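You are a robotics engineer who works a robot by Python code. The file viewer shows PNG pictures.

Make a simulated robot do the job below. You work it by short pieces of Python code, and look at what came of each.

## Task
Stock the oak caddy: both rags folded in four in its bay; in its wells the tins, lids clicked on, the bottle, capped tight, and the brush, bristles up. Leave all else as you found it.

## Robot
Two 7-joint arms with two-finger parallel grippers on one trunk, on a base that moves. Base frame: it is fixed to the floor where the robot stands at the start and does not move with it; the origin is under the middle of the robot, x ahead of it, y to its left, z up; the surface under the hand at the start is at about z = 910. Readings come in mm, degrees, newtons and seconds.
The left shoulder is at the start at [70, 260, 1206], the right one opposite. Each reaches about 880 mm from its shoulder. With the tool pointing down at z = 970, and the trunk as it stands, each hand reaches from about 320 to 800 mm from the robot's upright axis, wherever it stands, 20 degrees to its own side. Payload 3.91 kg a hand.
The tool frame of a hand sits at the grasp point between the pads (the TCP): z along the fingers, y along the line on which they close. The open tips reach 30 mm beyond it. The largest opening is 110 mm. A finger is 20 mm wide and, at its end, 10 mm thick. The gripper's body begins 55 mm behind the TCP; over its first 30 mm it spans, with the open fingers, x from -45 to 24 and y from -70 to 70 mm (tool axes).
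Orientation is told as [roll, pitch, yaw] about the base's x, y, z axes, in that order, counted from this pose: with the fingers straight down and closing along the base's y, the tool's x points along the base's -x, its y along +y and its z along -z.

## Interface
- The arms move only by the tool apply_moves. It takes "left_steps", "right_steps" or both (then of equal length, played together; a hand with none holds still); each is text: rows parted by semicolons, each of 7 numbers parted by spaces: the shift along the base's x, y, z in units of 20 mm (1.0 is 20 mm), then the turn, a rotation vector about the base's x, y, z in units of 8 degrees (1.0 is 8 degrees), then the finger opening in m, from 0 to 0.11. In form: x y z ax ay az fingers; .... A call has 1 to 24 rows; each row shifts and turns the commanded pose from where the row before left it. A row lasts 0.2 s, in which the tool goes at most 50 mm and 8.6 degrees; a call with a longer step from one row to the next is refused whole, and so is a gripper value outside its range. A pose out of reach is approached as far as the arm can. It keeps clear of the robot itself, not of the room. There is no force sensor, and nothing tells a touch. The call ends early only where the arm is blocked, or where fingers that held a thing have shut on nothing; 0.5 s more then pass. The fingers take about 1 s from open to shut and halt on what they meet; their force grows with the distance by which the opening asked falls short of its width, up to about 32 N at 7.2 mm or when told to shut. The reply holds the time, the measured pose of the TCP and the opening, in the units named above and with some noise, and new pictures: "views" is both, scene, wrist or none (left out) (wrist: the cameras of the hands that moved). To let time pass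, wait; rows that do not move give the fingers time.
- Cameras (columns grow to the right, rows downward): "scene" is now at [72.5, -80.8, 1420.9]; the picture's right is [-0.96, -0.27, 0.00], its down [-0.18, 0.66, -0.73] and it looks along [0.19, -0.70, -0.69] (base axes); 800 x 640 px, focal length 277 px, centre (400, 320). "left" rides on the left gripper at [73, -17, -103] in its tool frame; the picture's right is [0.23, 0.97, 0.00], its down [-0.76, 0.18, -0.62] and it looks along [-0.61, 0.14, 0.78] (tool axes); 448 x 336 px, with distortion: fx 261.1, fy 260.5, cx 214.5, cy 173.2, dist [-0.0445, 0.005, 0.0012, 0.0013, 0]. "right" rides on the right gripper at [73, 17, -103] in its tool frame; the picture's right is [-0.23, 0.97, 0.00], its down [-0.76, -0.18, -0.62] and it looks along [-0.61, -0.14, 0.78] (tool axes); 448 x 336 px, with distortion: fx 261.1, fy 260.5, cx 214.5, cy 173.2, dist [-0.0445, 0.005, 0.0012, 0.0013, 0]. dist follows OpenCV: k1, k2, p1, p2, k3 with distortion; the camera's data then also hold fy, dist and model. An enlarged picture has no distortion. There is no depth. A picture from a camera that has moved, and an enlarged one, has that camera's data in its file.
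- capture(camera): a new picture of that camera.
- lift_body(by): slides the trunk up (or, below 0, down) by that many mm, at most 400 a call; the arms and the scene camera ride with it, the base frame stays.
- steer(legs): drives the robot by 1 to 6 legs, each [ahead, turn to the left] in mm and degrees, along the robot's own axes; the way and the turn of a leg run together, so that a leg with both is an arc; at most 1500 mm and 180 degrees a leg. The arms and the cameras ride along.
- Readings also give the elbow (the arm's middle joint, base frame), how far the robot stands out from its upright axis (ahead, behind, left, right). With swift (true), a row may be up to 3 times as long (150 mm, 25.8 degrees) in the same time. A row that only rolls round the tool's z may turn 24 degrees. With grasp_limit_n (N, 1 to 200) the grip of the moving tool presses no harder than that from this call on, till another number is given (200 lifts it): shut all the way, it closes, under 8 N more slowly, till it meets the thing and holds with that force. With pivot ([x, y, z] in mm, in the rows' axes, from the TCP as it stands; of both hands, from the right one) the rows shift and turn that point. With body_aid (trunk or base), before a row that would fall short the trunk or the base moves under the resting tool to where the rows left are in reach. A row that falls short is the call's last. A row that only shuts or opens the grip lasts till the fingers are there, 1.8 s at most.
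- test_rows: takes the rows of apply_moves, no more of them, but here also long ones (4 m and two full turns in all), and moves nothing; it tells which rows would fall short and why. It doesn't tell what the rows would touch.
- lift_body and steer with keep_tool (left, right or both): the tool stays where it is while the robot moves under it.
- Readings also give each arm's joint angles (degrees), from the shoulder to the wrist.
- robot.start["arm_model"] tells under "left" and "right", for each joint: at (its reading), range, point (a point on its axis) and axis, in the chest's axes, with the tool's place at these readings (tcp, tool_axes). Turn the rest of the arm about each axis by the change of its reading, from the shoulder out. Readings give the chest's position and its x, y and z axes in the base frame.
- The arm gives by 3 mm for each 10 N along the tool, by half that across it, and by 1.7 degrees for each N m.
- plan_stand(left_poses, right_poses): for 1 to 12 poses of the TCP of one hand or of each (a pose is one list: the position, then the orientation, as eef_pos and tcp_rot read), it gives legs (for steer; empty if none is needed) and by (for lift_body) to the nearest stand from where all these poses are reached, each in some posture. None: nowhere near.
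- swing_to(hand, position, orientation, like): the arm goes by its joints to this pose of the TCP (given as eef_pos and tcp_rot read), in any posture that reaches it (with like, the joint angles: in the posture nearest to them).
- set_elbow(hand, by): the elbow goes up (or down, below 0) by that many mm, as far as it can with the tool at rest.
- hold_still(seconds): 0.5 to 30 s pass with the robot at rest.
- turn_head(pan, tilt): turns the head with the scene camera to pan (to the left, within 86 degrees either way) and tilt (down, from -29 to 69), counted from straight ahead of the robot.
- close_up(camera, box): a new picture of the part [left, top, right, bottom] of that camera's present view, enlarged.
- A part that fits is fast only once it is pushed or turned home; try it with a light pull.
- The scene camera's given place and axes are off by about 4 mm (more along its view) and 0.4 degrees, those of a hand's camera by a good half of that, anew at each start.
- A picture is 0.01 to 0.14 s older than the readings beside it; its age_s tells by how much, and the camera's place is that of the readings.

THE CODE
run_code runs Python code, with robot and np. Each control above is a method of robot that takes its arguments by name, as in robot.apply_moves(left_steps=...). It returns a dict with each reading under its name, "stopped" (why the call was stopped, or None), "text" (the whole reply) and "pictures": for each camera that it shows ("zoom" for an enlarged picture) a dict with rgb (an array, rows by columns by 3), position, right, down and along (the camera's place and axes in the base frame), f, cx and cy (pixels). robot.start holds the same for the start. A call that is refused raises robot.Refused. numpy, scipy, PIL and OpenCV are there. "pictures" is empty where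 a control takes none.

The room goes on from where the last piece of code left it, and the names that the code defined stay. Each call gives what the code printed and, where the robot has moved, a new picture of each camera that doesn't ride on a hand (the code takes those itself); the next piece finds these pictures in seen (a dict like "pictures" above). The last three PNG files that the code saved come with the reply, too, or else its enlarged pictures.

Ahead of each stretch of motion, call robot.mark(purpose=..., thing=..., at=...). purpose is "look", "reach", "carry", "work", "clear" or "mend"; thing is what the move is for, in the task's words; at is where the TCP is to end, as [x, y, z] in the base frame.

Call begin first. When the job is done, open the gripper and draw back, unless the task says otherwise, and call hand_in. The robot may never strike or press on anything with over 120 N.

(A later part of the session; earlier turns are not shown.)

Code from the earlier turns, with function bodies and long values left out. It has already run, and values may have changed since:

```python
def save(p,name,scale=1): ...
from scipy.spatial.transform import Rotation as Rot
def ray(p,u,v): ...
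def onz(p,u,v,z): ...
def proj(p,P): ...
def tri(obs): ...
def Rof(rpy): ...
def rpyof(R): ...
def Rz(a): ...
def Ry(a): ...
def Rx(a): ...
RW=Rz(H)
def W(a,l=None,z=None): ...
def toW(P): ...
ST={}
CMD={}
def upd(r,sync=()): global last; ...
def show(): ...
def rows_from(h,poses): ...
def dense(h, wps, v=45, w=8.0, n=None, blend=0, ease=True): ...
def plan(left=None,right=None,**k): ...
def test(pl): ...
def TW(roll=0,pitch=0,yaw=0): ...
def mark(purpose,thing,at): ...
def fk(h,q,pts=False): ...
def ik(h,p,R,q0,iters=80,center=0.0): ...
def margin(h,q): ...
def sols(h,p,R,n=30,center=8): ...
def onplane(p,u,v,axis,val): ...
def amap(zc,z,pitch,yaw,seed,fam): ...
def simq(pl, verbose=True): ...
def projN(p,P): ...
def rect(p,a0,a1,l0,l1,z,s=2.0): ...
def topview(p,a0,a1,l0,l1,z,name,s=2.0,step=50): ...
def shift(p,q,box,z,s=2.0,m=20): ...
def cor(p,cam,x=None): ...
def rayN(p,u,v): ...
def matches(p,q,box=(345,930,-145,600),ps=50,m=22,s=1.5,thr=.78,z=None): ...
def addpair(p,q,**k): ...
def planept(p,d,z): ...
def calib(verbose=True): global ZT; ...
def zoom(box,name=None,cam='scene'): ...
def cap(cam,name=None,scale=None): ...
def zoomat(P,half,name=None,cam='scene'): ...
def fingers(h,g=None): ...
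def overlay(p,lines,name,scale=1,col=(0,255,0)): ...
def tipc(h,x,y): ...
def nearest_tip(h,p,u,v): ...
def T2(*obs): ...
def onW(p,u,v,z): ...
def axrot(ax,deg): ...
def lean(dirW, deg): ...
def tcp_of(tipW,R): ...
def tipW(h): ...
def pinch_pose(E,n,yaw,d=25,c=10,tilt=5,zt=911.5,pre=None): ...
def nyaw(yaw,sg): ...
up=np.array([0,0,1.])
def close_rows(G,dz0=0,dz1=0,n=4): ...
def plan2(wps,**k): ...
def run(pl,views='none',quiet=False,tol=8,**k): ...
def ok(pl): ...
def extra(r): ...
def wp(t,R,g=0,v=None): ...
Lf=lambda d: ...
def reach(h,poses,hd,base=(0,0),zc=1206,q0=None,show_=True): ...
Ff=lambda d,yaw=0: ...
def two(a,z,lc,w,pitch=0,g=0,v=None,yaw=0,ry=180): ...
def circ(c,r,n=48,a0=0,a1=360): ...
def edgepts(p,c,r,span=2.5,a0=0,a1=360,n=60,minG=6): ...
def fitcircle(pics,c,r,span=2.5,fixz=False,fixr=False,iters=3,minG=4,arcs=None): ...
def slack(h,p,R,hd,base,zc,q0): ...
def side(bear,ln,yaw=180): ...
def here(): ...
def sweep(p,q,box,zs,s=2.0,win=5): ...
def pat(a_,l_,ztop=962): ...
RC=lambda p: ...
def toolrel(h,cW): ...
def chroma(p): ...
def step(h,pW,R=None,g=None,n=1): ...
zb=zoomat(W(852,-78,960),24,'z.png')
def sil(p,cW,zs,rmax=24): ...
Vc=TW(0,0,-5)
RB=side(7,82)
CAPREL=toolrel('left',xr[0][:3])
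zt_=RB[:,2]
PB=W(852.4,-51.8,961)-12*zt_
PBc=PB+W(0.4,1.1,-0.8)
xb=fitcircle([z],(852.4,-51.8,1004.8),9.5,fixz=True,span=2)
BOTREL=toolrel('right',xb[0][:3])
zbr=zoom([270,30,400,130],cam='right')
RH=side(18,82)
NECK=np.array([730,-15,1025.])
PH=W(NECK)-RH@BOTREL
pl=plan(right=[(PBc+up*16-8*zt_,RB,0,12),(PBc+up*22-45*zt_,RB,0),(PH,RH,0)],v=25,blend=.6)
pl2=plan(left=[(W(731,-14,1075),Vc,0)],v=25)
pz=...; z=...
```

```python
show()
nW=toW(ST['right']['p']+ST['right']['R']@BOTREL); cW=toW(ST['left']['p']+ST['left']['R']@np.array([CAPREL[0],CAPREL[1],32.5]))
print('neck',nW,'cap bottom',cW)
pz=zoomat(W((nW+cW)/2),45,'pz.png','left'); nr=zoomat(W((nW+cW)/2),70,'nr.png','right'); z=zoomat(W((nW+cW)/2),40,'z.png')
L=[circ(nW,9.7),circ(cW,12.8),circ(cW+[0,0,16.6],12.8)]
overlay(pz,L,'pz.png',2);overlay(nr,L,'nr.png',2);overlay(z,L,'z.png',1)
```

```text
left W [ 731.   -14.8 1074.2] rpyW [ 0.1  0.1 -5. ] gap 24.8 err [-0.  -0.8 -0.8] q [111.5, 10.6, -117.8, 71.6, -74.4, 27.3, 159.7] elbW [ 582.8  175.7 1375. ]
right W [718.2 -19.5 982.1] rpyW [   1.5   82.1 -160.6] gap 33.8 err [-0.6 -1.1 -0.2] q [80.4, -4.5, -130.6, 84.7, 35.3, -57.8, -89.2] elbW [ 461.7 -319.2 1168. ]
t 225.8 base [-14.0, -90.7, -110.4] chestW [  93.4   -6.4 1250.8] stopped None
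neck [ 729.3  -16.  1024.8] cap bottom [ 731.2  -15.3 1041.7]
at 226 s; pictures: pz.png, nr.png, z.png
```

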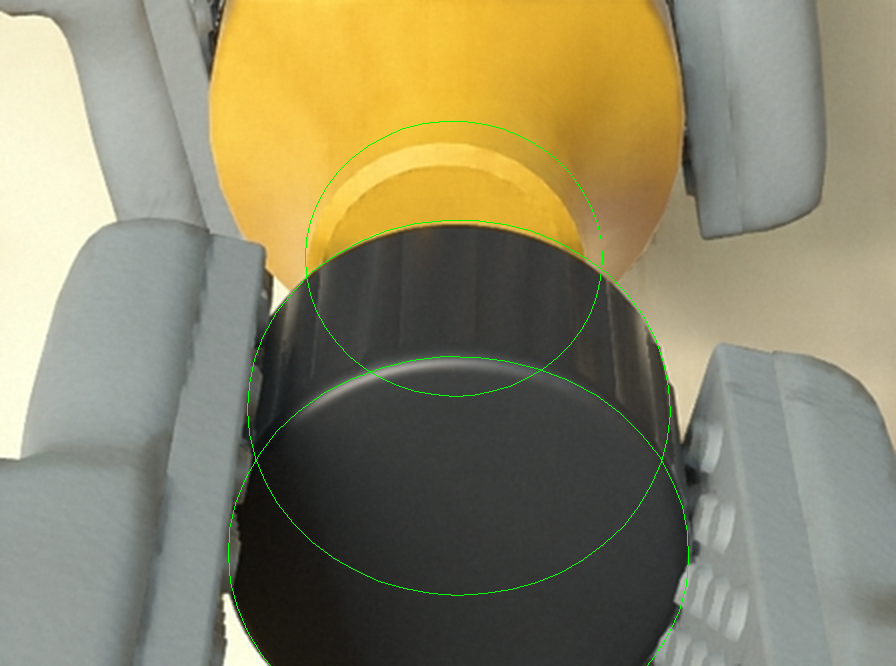

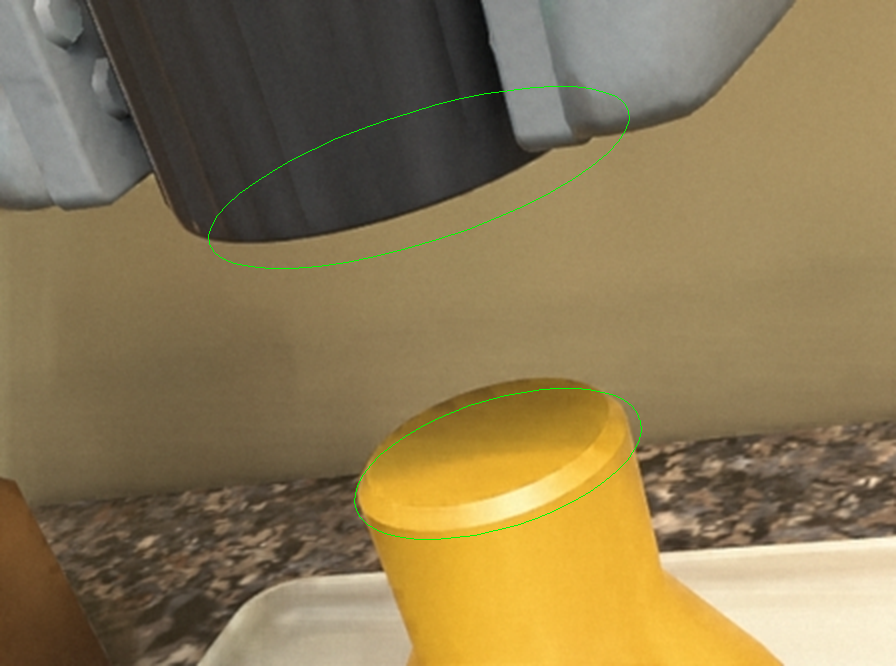

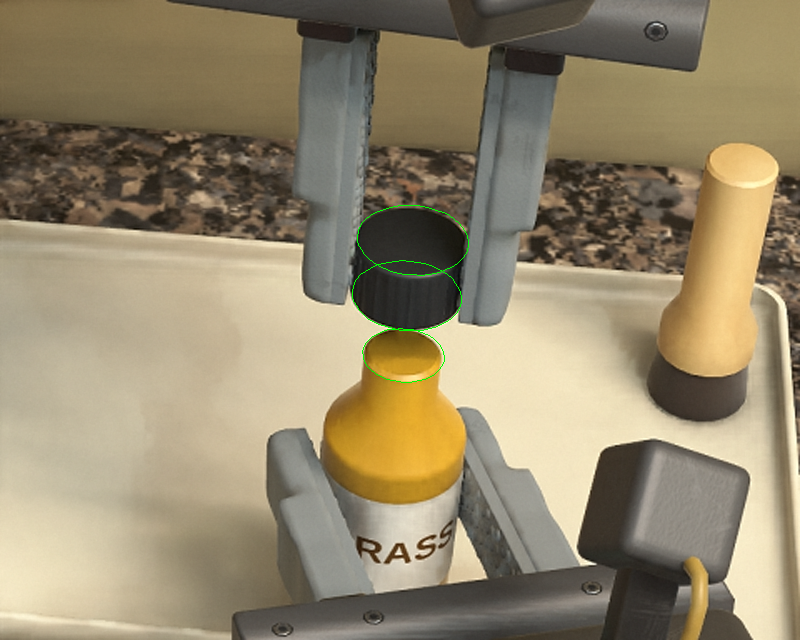

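```python
import inspect
def angs(p,c,r,vis):
    return None
# neck top outer circle
for name,pics,arcs in (('R+S',[nr,z],None),('R',[nr],None),('S',[z],None),('L+R',[pz,nr],[(130,230),None]),('L+S',[pz,z],[(130,230),None])):
    try:
        print('neck',name,fitcircle(pics,[728.8,-15.8,1025.5],9.5,span=1.2,arcs=arcs,fixr=(len(pics)==1),fixz=(len(pics)==1)))
    except Exception as e: print(name,e)
print('cam pos',toW(pz['position']),toW(nr['position']),toW(z['position']))
```

```text
neck R+S (array([ 728.2,  -15.9, 1025.8,    9.4]), 0.18, [56, 58])
neck R (array([ 729.2,  -15.8, 1025.5,    9.5]), 0.33, [59])
neck S (array([ 728.5,  -15.8, 1025.5,    9.5]), 0.19, [59])
neck L+R (array([ 731.3,  -15. , 1024.6,    9.8]), 0.42, [51, 60])
neck L+S (array([ 731.5,  -16. , 1022.9,    9.5]), 0.13, [56, 58])
cam pos [ 655.4  -25.7 1179.7] [ 638.3  -61.5 1068.9] [ 224.8   -8.8 1457.4]
at 226 s; pictures: none, as the robot has not moved
```

```python
for name,pics,arcs in (('R+S',[nr,z],[(130,225),(120,230)]),('L+R',[pz,nr],[(130,230),(130,225)]),('LRS',[pz,nr,z],[(130,230),(130,225),(120,230)])):
    print('cap',name,fitcircle(pics,[730.5,-14.5,1042.8],12.8,span=1.5,arcs=arcs,fixr=True))
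x,_,_=fitcircle([nr,z],[730.5,-14.5,1042.8],12.8,span=1.5,arcs=[(130,225),(120,230)],fixr=True)
L=[circ([728.2,-15.9,1025.8],9.4),circ(x[:3],12.8),circ(x[:3]+[0,0,16],12.8)]
overlay(pz,L,'pz.png',2);overlay(nr,L,'nr.png',2);overlay(z,L,'z.png',2)
```

```text
cap R+S (array([ 729. ,  -15.2, 1043.8,   12.8]), 0.08, [60, 60])
cap L+R (array([ 730.7,  -15.1, 1043.4,   12.8]), 0.2, [60, 60])
cap LRS (array([ 731.5,  -15.3, 1041.8,   12.8]), 0.05, [60, 3, 60])
at 226 s; pictures: pz.png, nr.png, z.png
```

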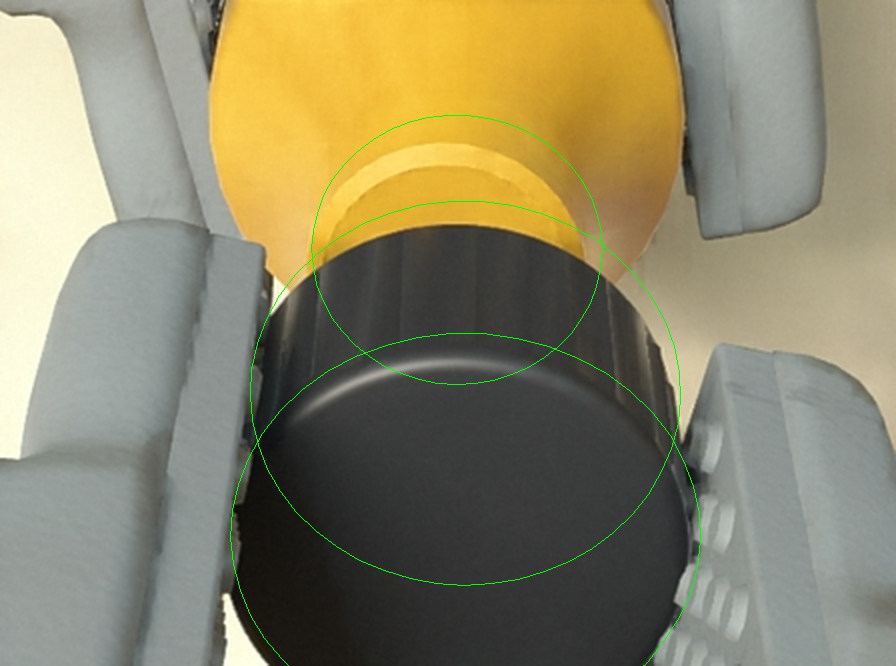

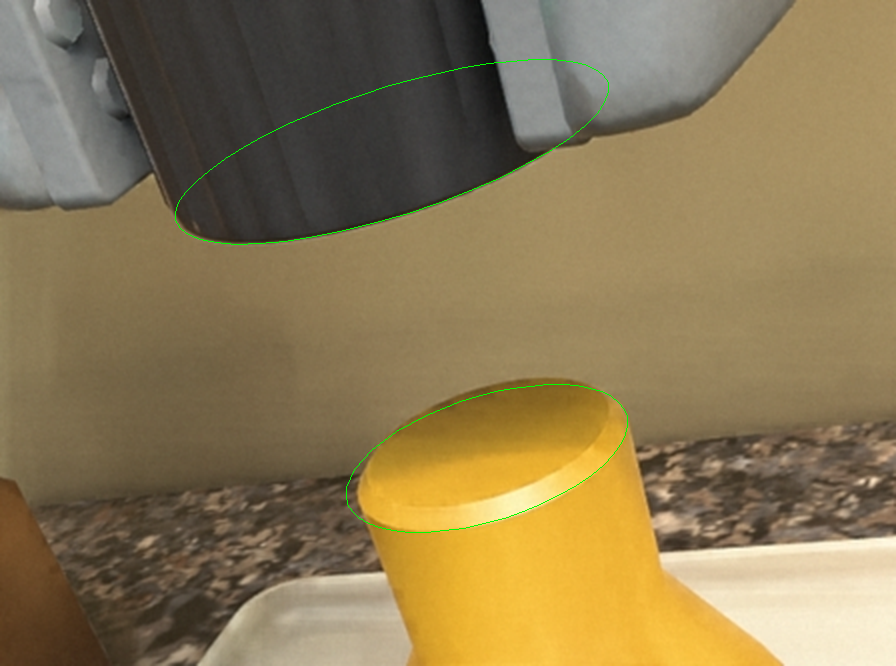

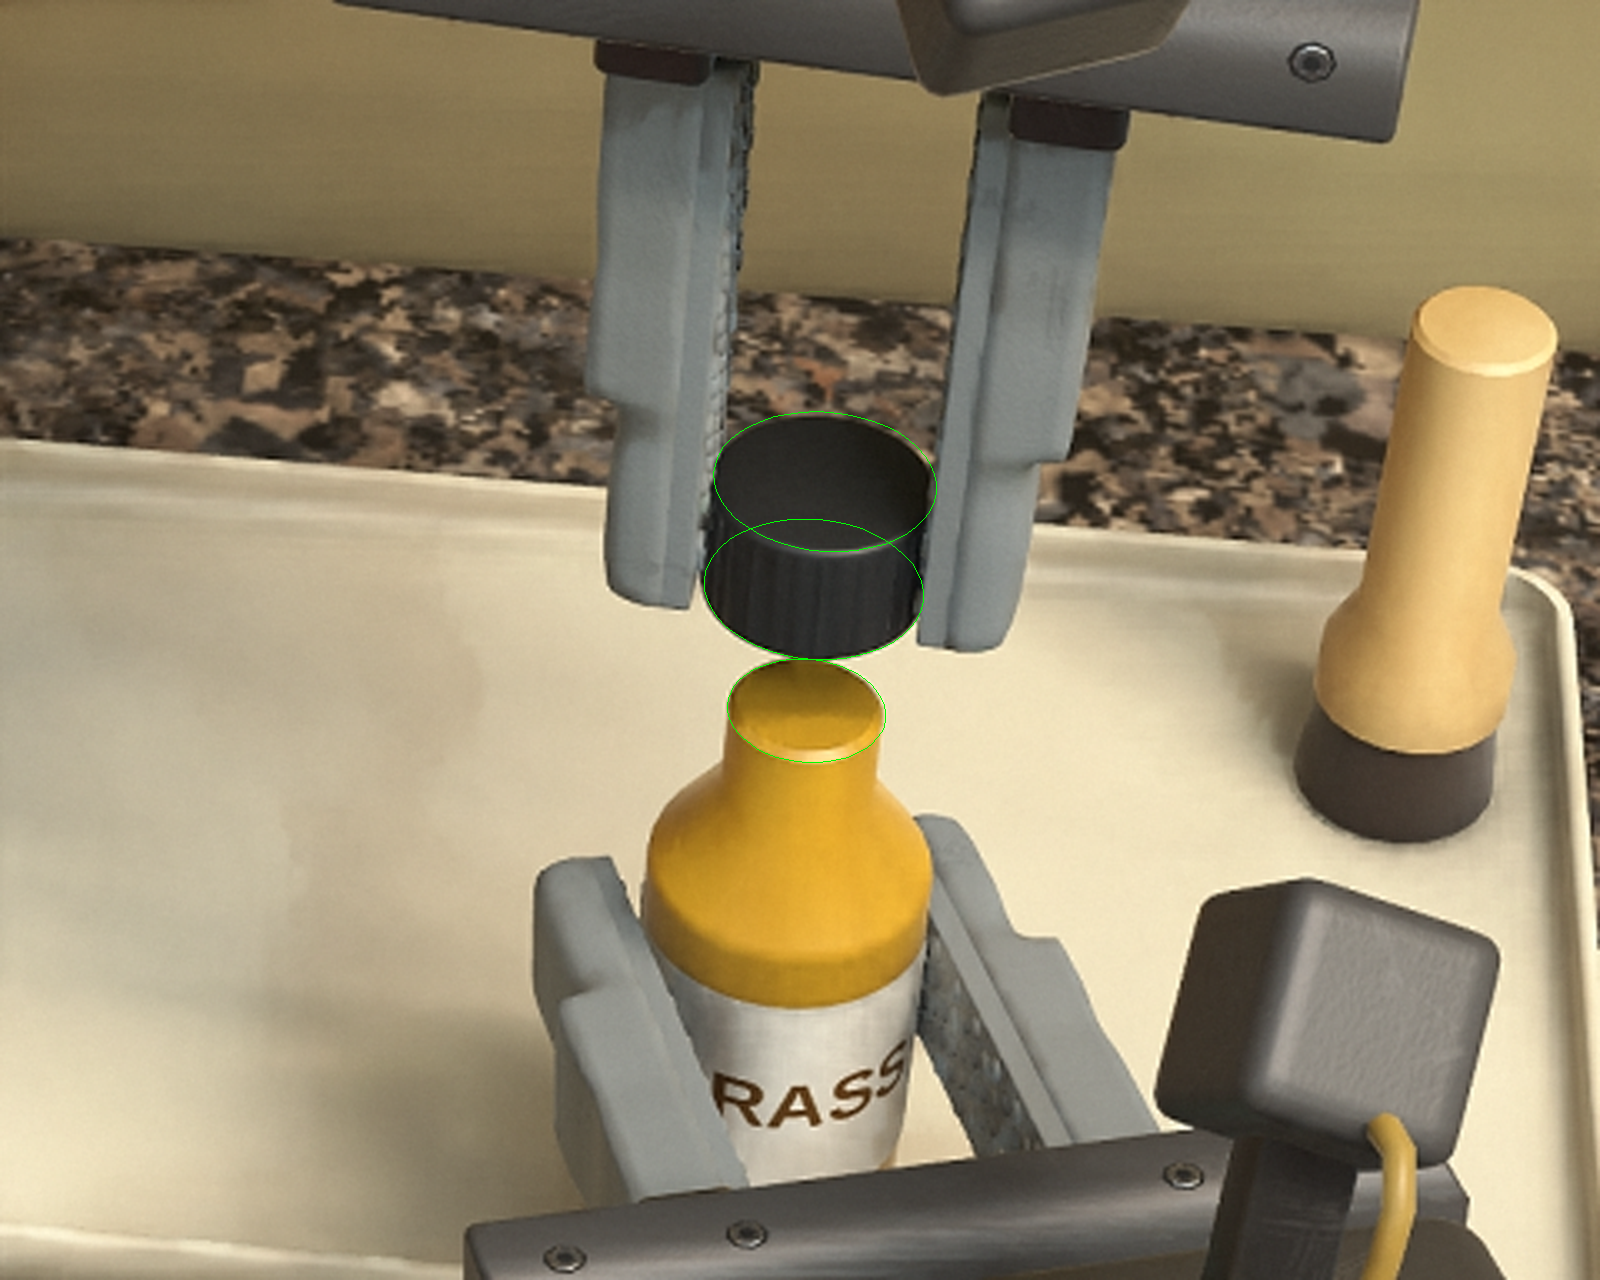

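```python
mark('carry','cap onto the bottle',W(730.3,-14.7,1046))
r=step('left',(730.3,-14.7,1058.0),n=3)
show()
c0=[729,-15.8,1026]
pz=zoomat(W(c0),45,'pz.png','left'); nr=zoomat(W(c0),70,'nr.png','right'); z=zoomat(W(c0),25,'z.png')
```

```text
cmd z 1058.0  meas [ 730.1  -16.  1057.7] err [-0.2 -1.3 -0.3] rpy [ 0.1 -0.  -4.9] gap 24.8
left W [ 730.1  -16.  1057.7] rpyW [ 0.1 -0.  -4.9] gap 24.8 err [-0.2 -1.3 -0.3] q [109.7, 10.8, -117.5, 72.2, -73.5, 25.5, 160.4] elbW [ 586.8  176.1 1365. ]
right W [718.2 -19.8 982.1] rpyW [   1.5   82.1 -160.7] gap 33.8 err [-0.5 -1.4 -0.2] q [80.4, -4.5, -130.6, 84.6, 35.3, -57.8, -89.2] elbW [ 461.7 -319.2 1168. ]
t 226.9 base [-14.0, -90.7, -110.4] chestW [  93.5   -6.7 1250.8] stopped None
at 227 s; pictures: scene, pz.png, nr.png, z.png
```

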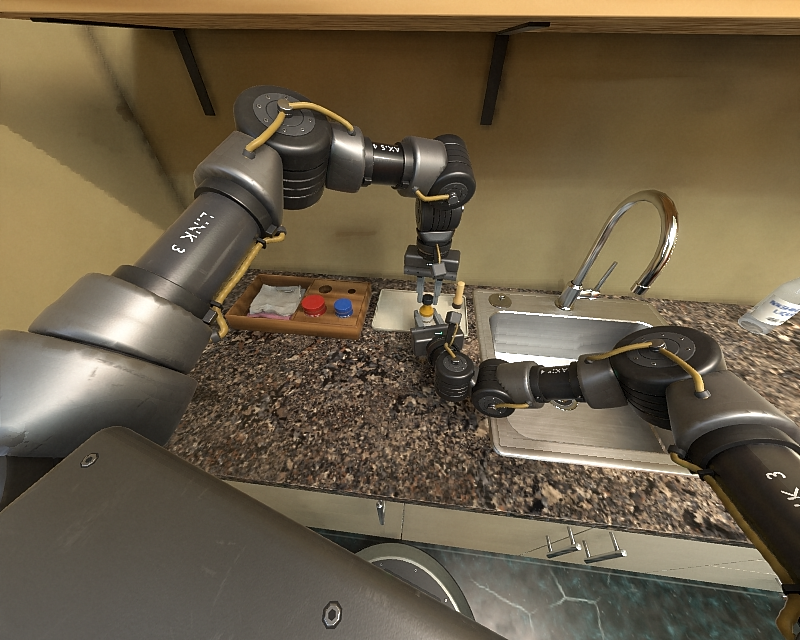

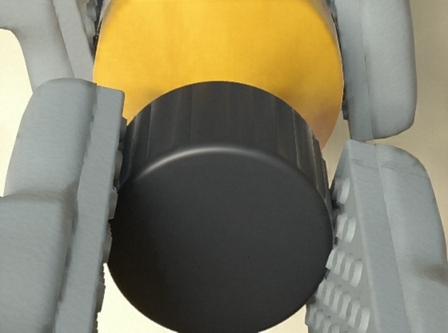

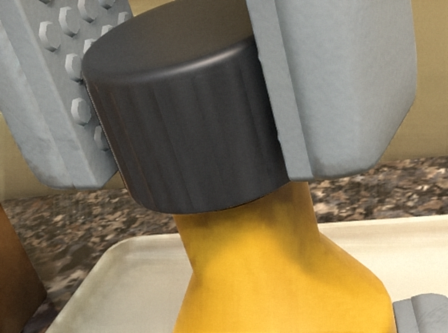

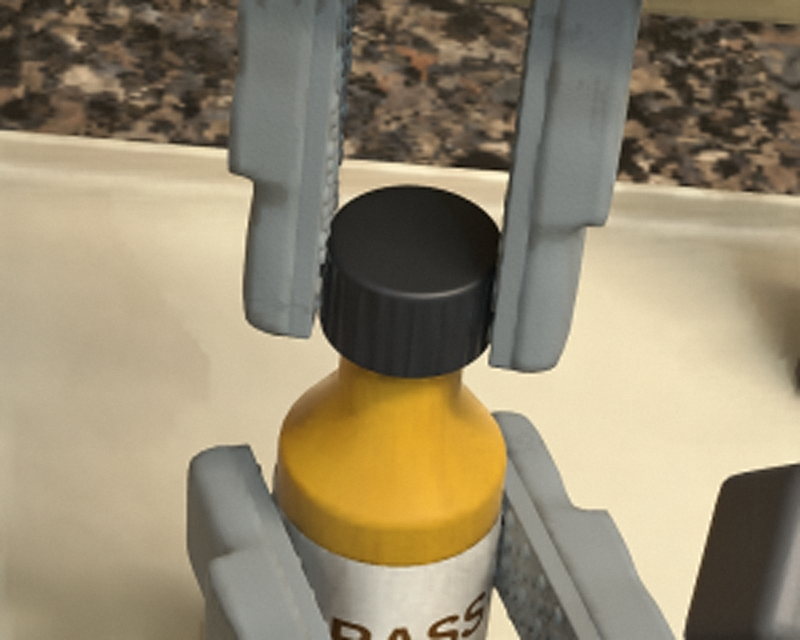

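```python
r=step('left',(730.3,-14.6,1047.0),n=3)
show()
nr=zoomat(W(c0),70,None,'right'); save(nr,'nr.png',2); z=zoomat(W(c0),25,'z.png')
```

```text
cmd z 1047.0  meas [ 730.2  -16.  1048.8] err [-0.1 -1.4  1.8] rpy [ 0.  -0.1 -4.9] gap 24.8
left W [ 730.2  -16.  1048.8] rpyW [ 0.  -0.1 -4.9] gap 24.8 err [-0.1 -1.4  1.8] q [108.8, 11.0, -117.4, 72.4, -72.9, 24.5, 160.7] elbW [ 588.8  176.2 1359. ]
right W [717.6 -19.9 980.7] rpyW [   1.6   82.  -160.5] gap 33.8 err [-1.1 -1.5 -1.6] q [80.3, -4.5, -130.8, 84.6, 35.5, -57.8, -89.2] elbW [ 460.8 -319.3 1168. ]
t 227.8 base [-14.0, -90.7, -110.4] chestW [  93.4   -6.5 1250.8] stopped None
at 228 s; pictures: scene, nr.png, z.png
```

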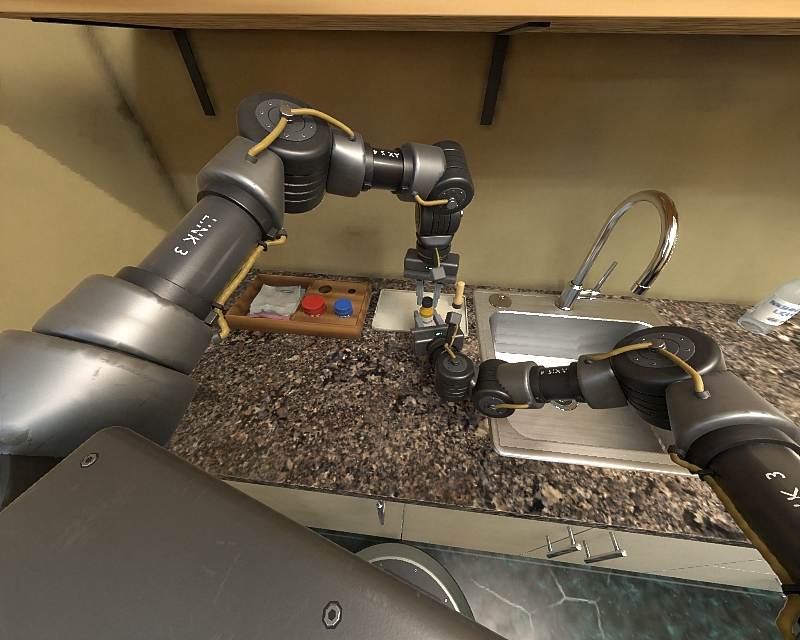

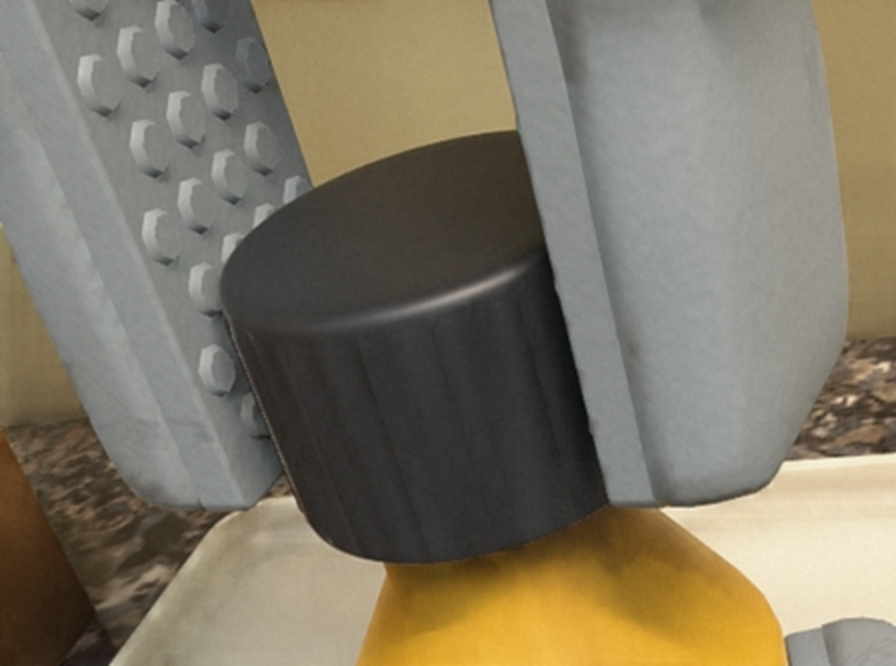

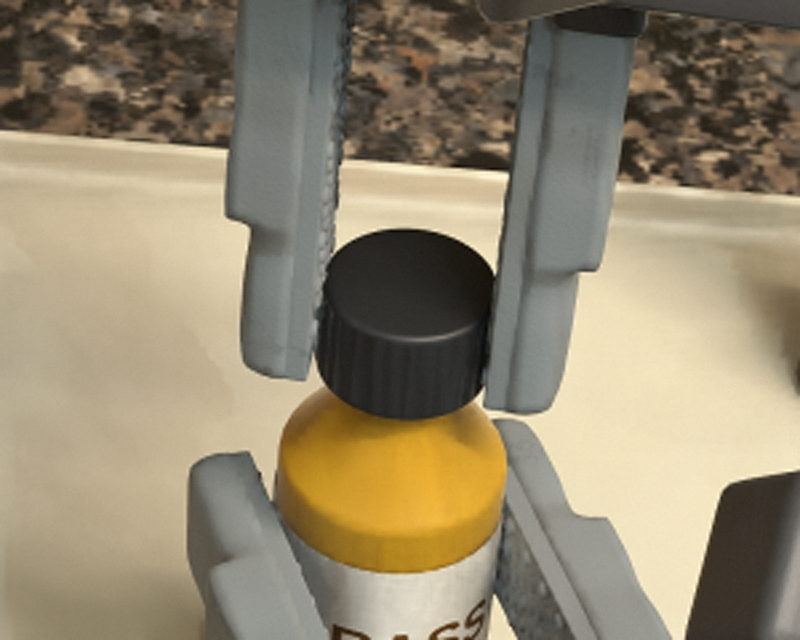

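```python
mark('work','screw the cap onto the bottle',CMD['left']['p'])
YAW=-5
def turn(d,per=15):
    global YAW
    n=int(np.ceil(abs(d)/per)); c=CMD['left']
    r=run({'left':[(c['p'].copy(),TW(0,0,YAW+d*(i+1)/n),c['g']) for i in range(n)]},quiet=True)
    YAW+=d
    rv=np.degrees(Rot.from_matrix(RW.T@ST['left']['R']@CMD['left']['R'].T@RW).as_rotvec())
    rr=np.degrees(Rot.from_matrix(RW.T@ST['right']['R']@CMD['right']['R'].T@RW).as_rotvec())
    print('yaw',YAW,'L rot err',rv.round(2),'R rot err',rr.round(2)); show(); return r
r=turn(-180)
nr=zoomat(W(c0),70,None,'right'); save(nr,'nr.png',2); z=zoomat(W([729,-15.8,1005]),35,'z.png')
```

```text
yaw -185 L rot err [-0.  -0.4  0.1] R rot err [ 0.  -0.1 -0.2]
left W [ 730.2  -16.3 1048.1] rpyW [  0.    0.4 175.1] gap 24.8 err [-0.1 -1.7  1.1] q [113.1, 9.3, -127.2, 75.7, -62.7, 29.6, -13.6] elbW [ 580.3  170.4 1382. ]
right W [717.7 -20.  982. ] rpyW [   0.1   82.1 -162.1] gap 33.8 err [-1.  -1.6 -0.3] q [80.3, -4.5, -130.7, 84.6, 35.5, -57.8, -89.1] elbW [ 460.8 -319.3 1168. ]
t 230.6 base [-14.0, -90.7, -110.4] chestW [  93.1   -6.9 1251.1] stopped None
at 231 s; pictures: scene, nr.png, z.png
```

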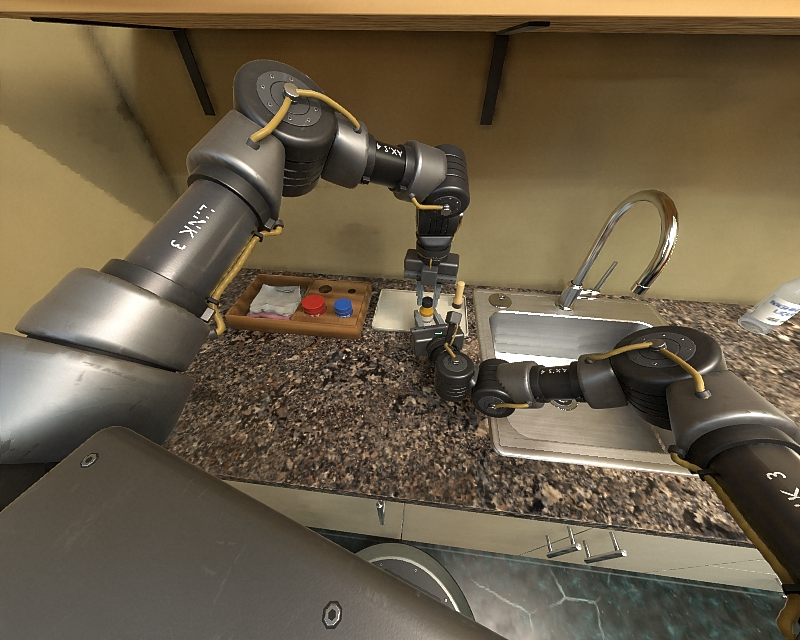

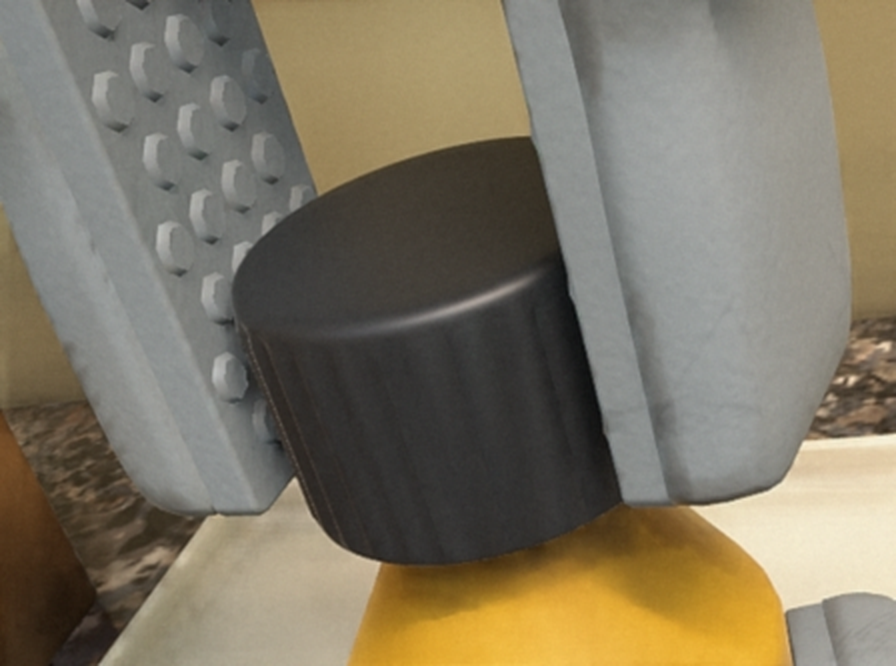

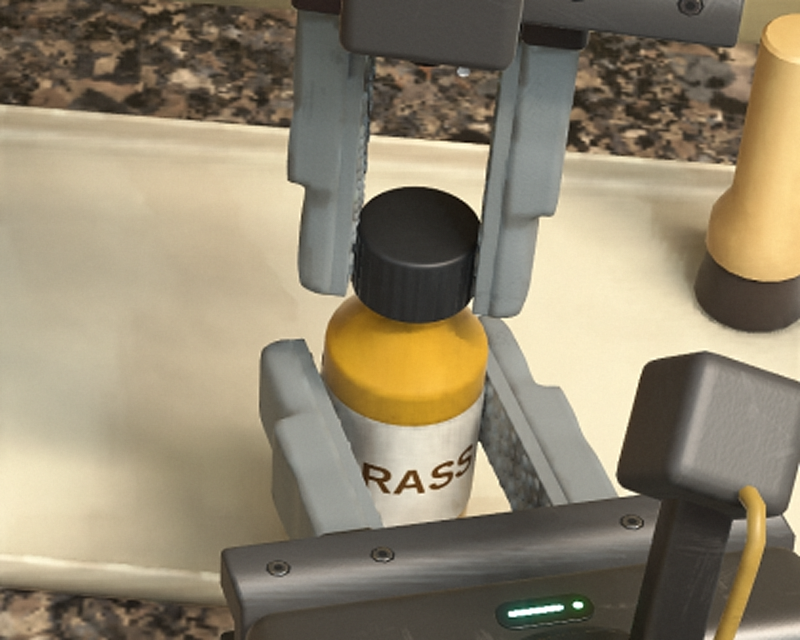

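```python
def turn(d,per=15,dz=0):
    global YAW
    c=CMD['left']; rows=[]; y=YAW; p=c['p'].copy(); s=np.sign(d)
    if dz:
        y+=8*s; p=p+[0,0,dz]; rows.append((p.copy(),TW(0,0,y),c['g']))
    rem=YAW+d-y; n=int(np.ceil(abs(rem)/per))
    rows+=[(p.copy(),TW(0,0,y+rem*(i+1)/n),c['g']) for i in range(n)]
    r=run({'left':rows},quiet=True)
    YAW+=d
    rv=np.degrees(Rot.from_matrix(RW.T@ST['left']['R']@CMD['left']['R'].T@RW).as_rotvec())
    rr=np.degrees(Rot.from_matrix(RW.T@ST['right']['R']@CMD['right']['R'].T@RW).as_rotvec())
    print('yaw',YAW,'L rot err',rv.round(2),'R rot err',rr.round(2),'dz',round(ST['left']['p'][2]-ST['right']['p'][2],1)); show(); return r
pL0=zoom([150,120,290,225],None,'left')
r=turn(-140,dz=-1.0)
pL1=zoom([150,120,290,225],None,'left')
save(dict(rgb=np.hstack([pL0['rgb'],pL1['rgb']])),'pl.png',2)
nr=zoomat(W(c0),70,None,'right'); save(nr,'nr.png',2); z=zoomat(W([729,-15.8,1005]),35,'z.png')
```

```text
yaw -325 L rot err [-0.1 -0.2 -0.2] R rot err [-0.1 -0.1 -0.2] dz 64.5
left W [ 730.1  -16.  1046.9] rpyW [-0.2 -0.1 34.8] gap 24.8 err [-0.2 -1.4  0.9] q [114.6, 8.3, -131.1, 76.6, -58.4, 31.7, -151.8] elbW [ 575.7  165.9 1389. ]
right W [717.6 -19.9 982.4] rpyW [   1.3   82.1 -160.9] gap 33.8 err [-1.1 -1.5  0.1] q [80.4, -4.5, -130.6, 84.8, 35.4, -57.9, -89.2] elbW [ 461.7 -319.2 1168. ]
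t 233.0 base [-14.0, -90.7, -110.4] chestW [  93.1   -6.8 1250.4] stopped None
at 233 s; pictures: scene, pl.png, nr.png, z.png
```

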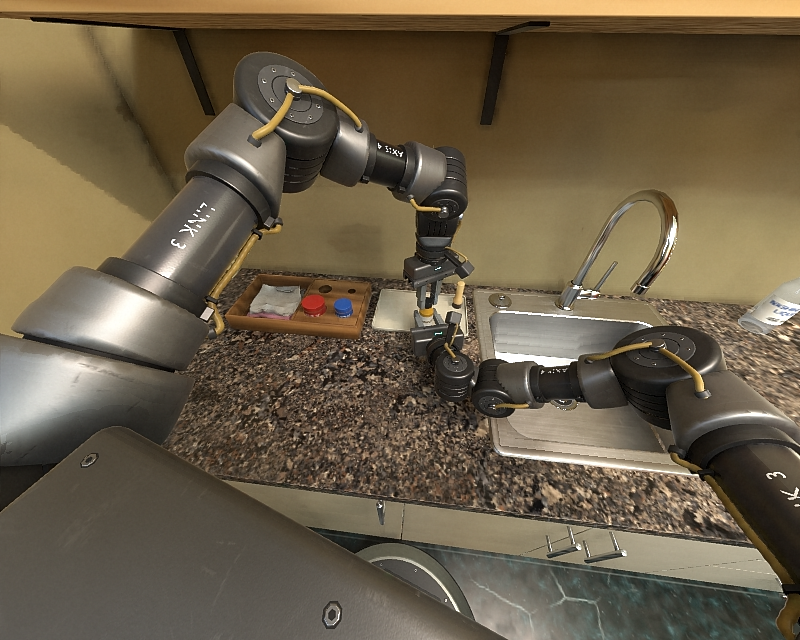

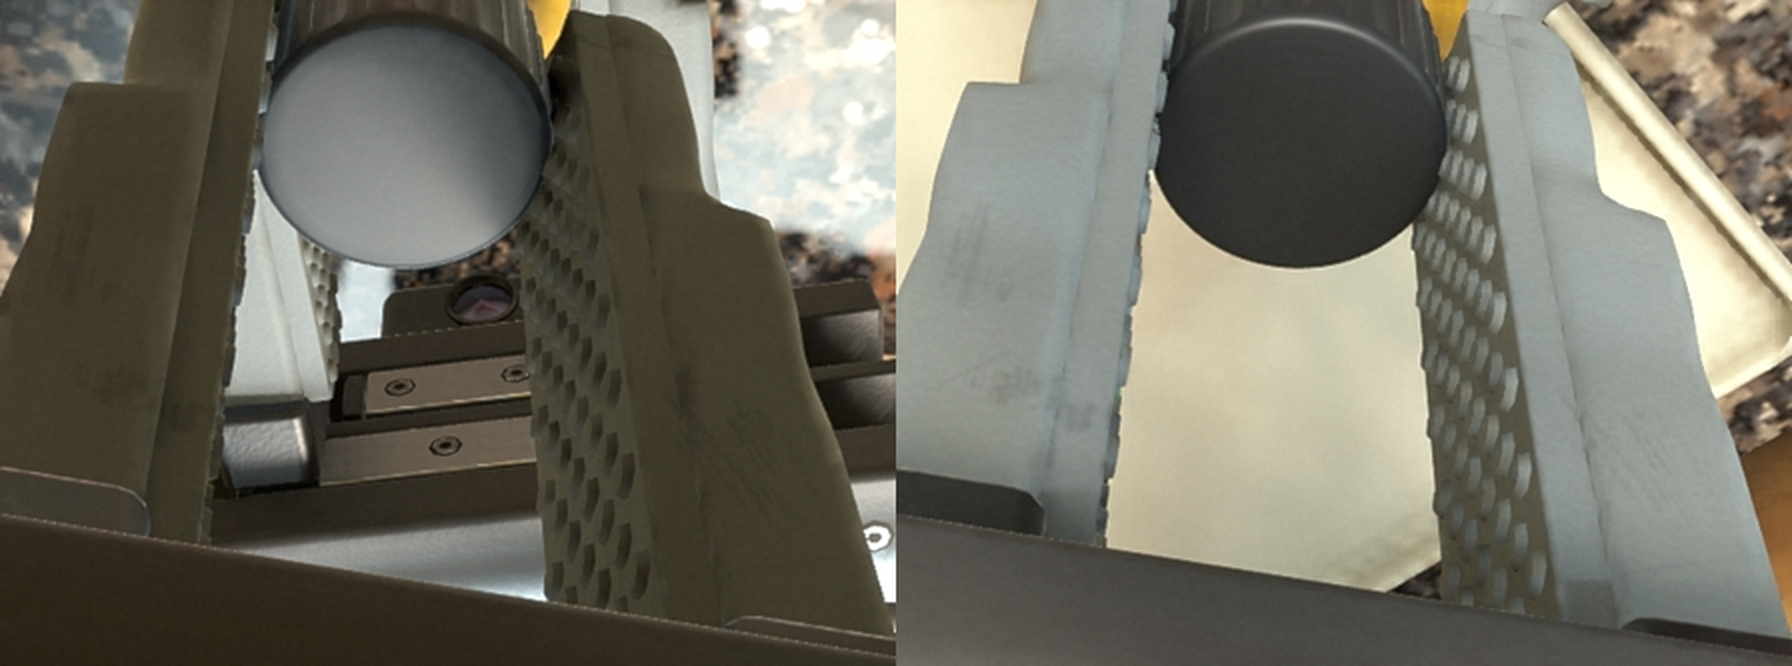

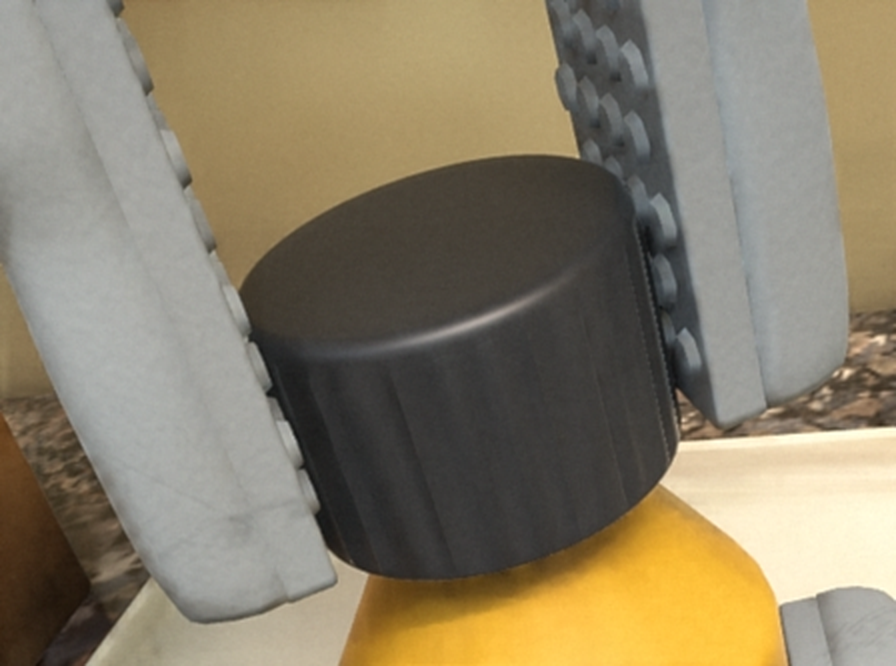

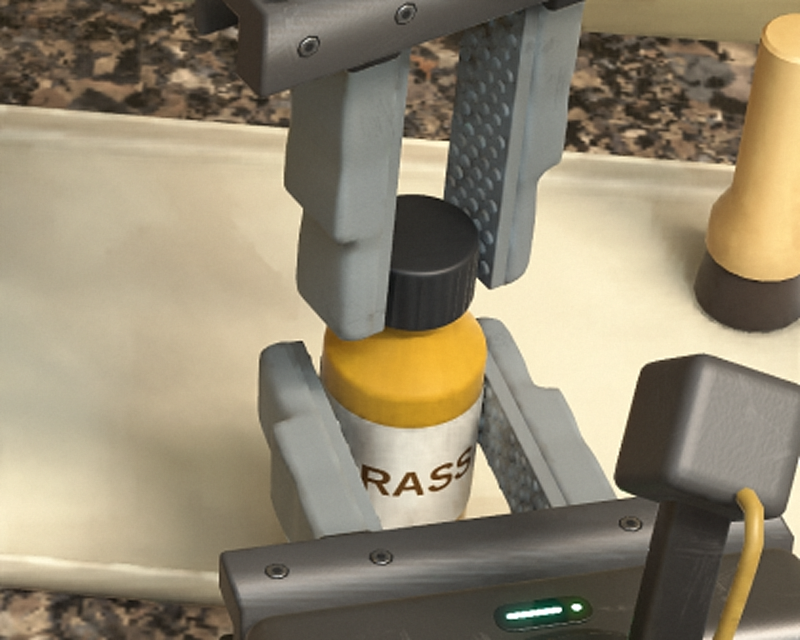

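```python
mark('work','grip the cap anew to turn it on',CMD['left']['p'])
c=CMD['left']; p=c['p'].copy(); print('g',c['g'])
rows=[(p,TW(0,0,YAW),42)]+[(p,TW(0,0,YAW+300*(i+1)/14),42) for i in range(14)]
YAW+=300
rows+=[(p,TW(0,0,YAW),42),(p,TW(0,0,YAW),0)]
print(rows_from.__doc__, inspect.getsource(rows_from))
```

```text
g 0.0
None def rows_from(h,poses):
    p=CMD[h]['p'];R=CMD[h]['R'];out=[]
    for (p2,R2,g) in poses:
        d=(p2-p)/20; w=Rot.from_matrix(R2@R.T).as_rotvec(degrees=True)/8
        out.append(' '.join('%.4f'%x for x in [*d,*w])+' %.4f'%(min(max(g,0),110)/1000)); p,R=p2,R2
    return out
at 233 s; pictures: none, as the robot has not moved
```

```python
rows=[(p,TW(0,0,-325),42)]+[(p,TW(0,0,-325+300*(i+1)/14),42) for i in range(14)]
r=run({'left':rows}); YAW=-25
nr=zoomat(W(c0),70,None,'right'); save(nr,'nr.png',2)
pz=zoomat(W([730,-16,1025]),70,None,'left'); 
cW=toW(ST['left']['p']+ST['left']['R']@np.array([CAPREL[0],CAPREL[1],15.9]))
x,res,n=fitcircle([pz],cW,12.5,span=2,fixr=True); print(x,res,n,toolrel('left',x[:3]))
overlay(pz,[circ(cW,12.8)],'pz.png',2)
```

```text
left W [ 730.7  -15.7 1045.6] rpyW [  0.1   0.  -24.6] gap 41.9 err [ 0.4 -1.1 -0.4] q [108.4, 11.0, -117.2, 72.1, -73.1, 24.2, 140.8] elbW [ 588.8  176.2 1356. ]
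right W [718.4 -19.6 982.3] rpyW [   0.2   82.  -161.9] gap 33.8 err [-0.3 -1.3  0. ] q [80.4, -4.4, -130.4, 84.8, 35.2, -57.8, -89.1] elbW [ 461.8 -320.2 1168. ]
t 236.7 base [-14.0, -90.7, -110.4] chestW [  93.7   -6.6 1250.1] stopped None
[ 728.7  -15.9 1033.9   12.5] 0.1 [59] [ 1.7 -0.9 11.7]
at 237 s; pictures: scene, nr.png, pz.png
```

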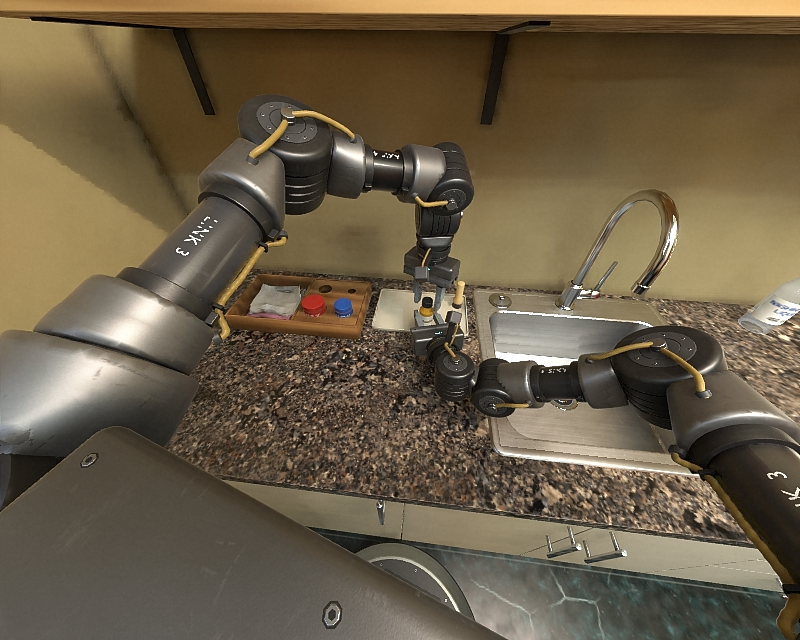

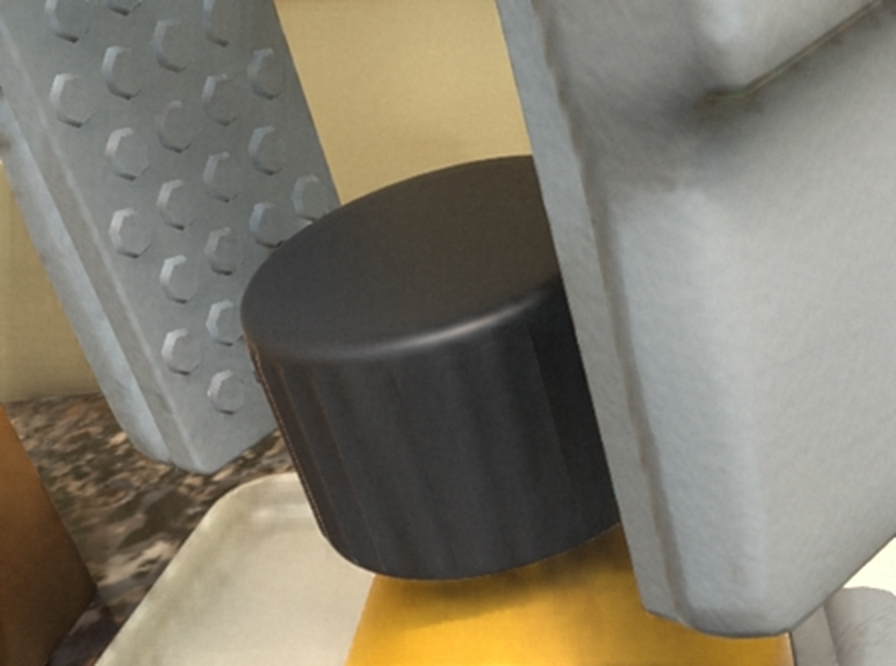

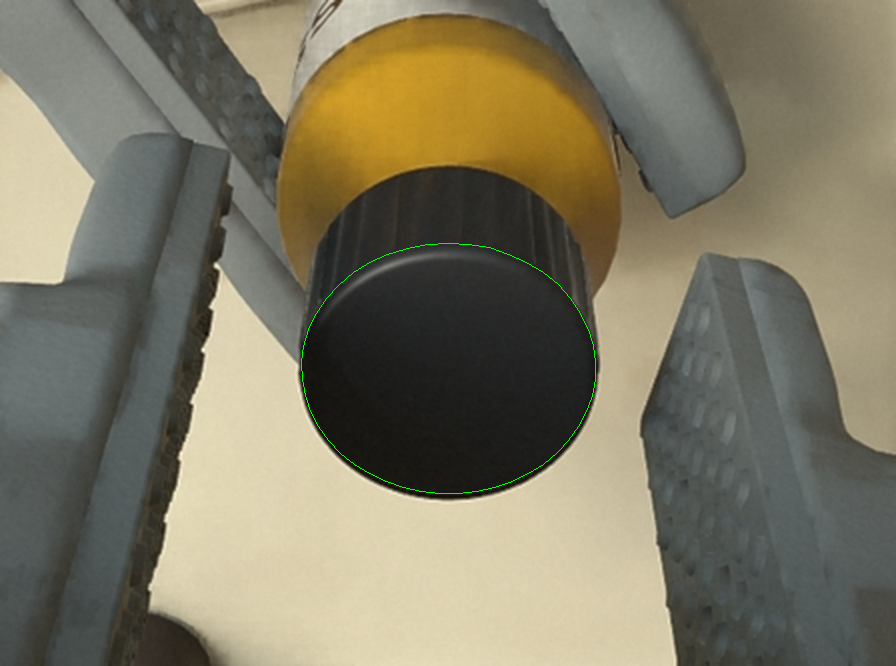

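```python
mark('work','screw the cap tight',CMD['left']['p'])
r=run({'left':[(p,TW(0,0,YAW),0)]})
pL0=zoom([170,95,260,162],None,'left')
r=turn(-120,dz=-1.3)
pL1=zoom([170,95,260,162],None,'left')
def enh(a): return np.clip(a.astype(float)*2.2,0,255).astype('u1')
save(dict(rgb=np.hstack([enh(pL0['rgb']),enh(pL1['rgb'])])),'pl.png',2)
nr=zoomat(W(c0),70,None,'right'); save(nr,'nr.png',2); z=zoomat(W([729,-15.8,1005]),35,'z.png')
```

```text
left W [ 730.3  -15.9 1045.3] rpyW [  0.1   0.  -24.9] gap 24.8 err [-0.  -1.3 -0.7] q [108.4, 11.0, -117.1, 72.2, -73.1, 24.2, 140.6] elbW [ 588.8  176.2 1355. ]
right W [718.2 -19.9 982.2] rpyW [   0.1   82.  -162.1] gap 33.8 err [-0.5 -1.5 -0.1] q [80.4, -4.4, -130.4, 84.8, 35.1, -57.8, -89.1] elbW [ 460.8 -320.3 1168. ]
t 237.7 base [-14.0, -90.7, -110.4] chestW [  93.4   -6.6 1250.1] stopped None
yaw -145 L rot err [ 0.2 -0.2  0.1] R rot err [-0.  -0.  -0.1] dz 61.8
left W [ 730.8  -15.5 1044.1] rpyW [   0.     0.3 -144.9] gap 24.8 err [ 0.5 -0.9 -0.6] q [112.5, 9.2, -127.2, 75.4, -62.8, 29.3, 26.1] elbW [ 581.4  169.5 1379. ]
right W [717.6 -19.7 982.3] rpyW [   0.3   82.  -161.8] gap 33.8 err [-1.1 -1.3  0. ] q [80.3, -4.4, -130.6, 84.7, 35.4, -57.8, -89.1] elbW [ 460.8 -320.3 1169. ]
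t 240.0 base [-14.0, -90.7, -110.4] chestW [  93.5   -6.7 1251.6] stopped None
at 240 s; pictures: scene, pl.png, nr.png, z.png
```

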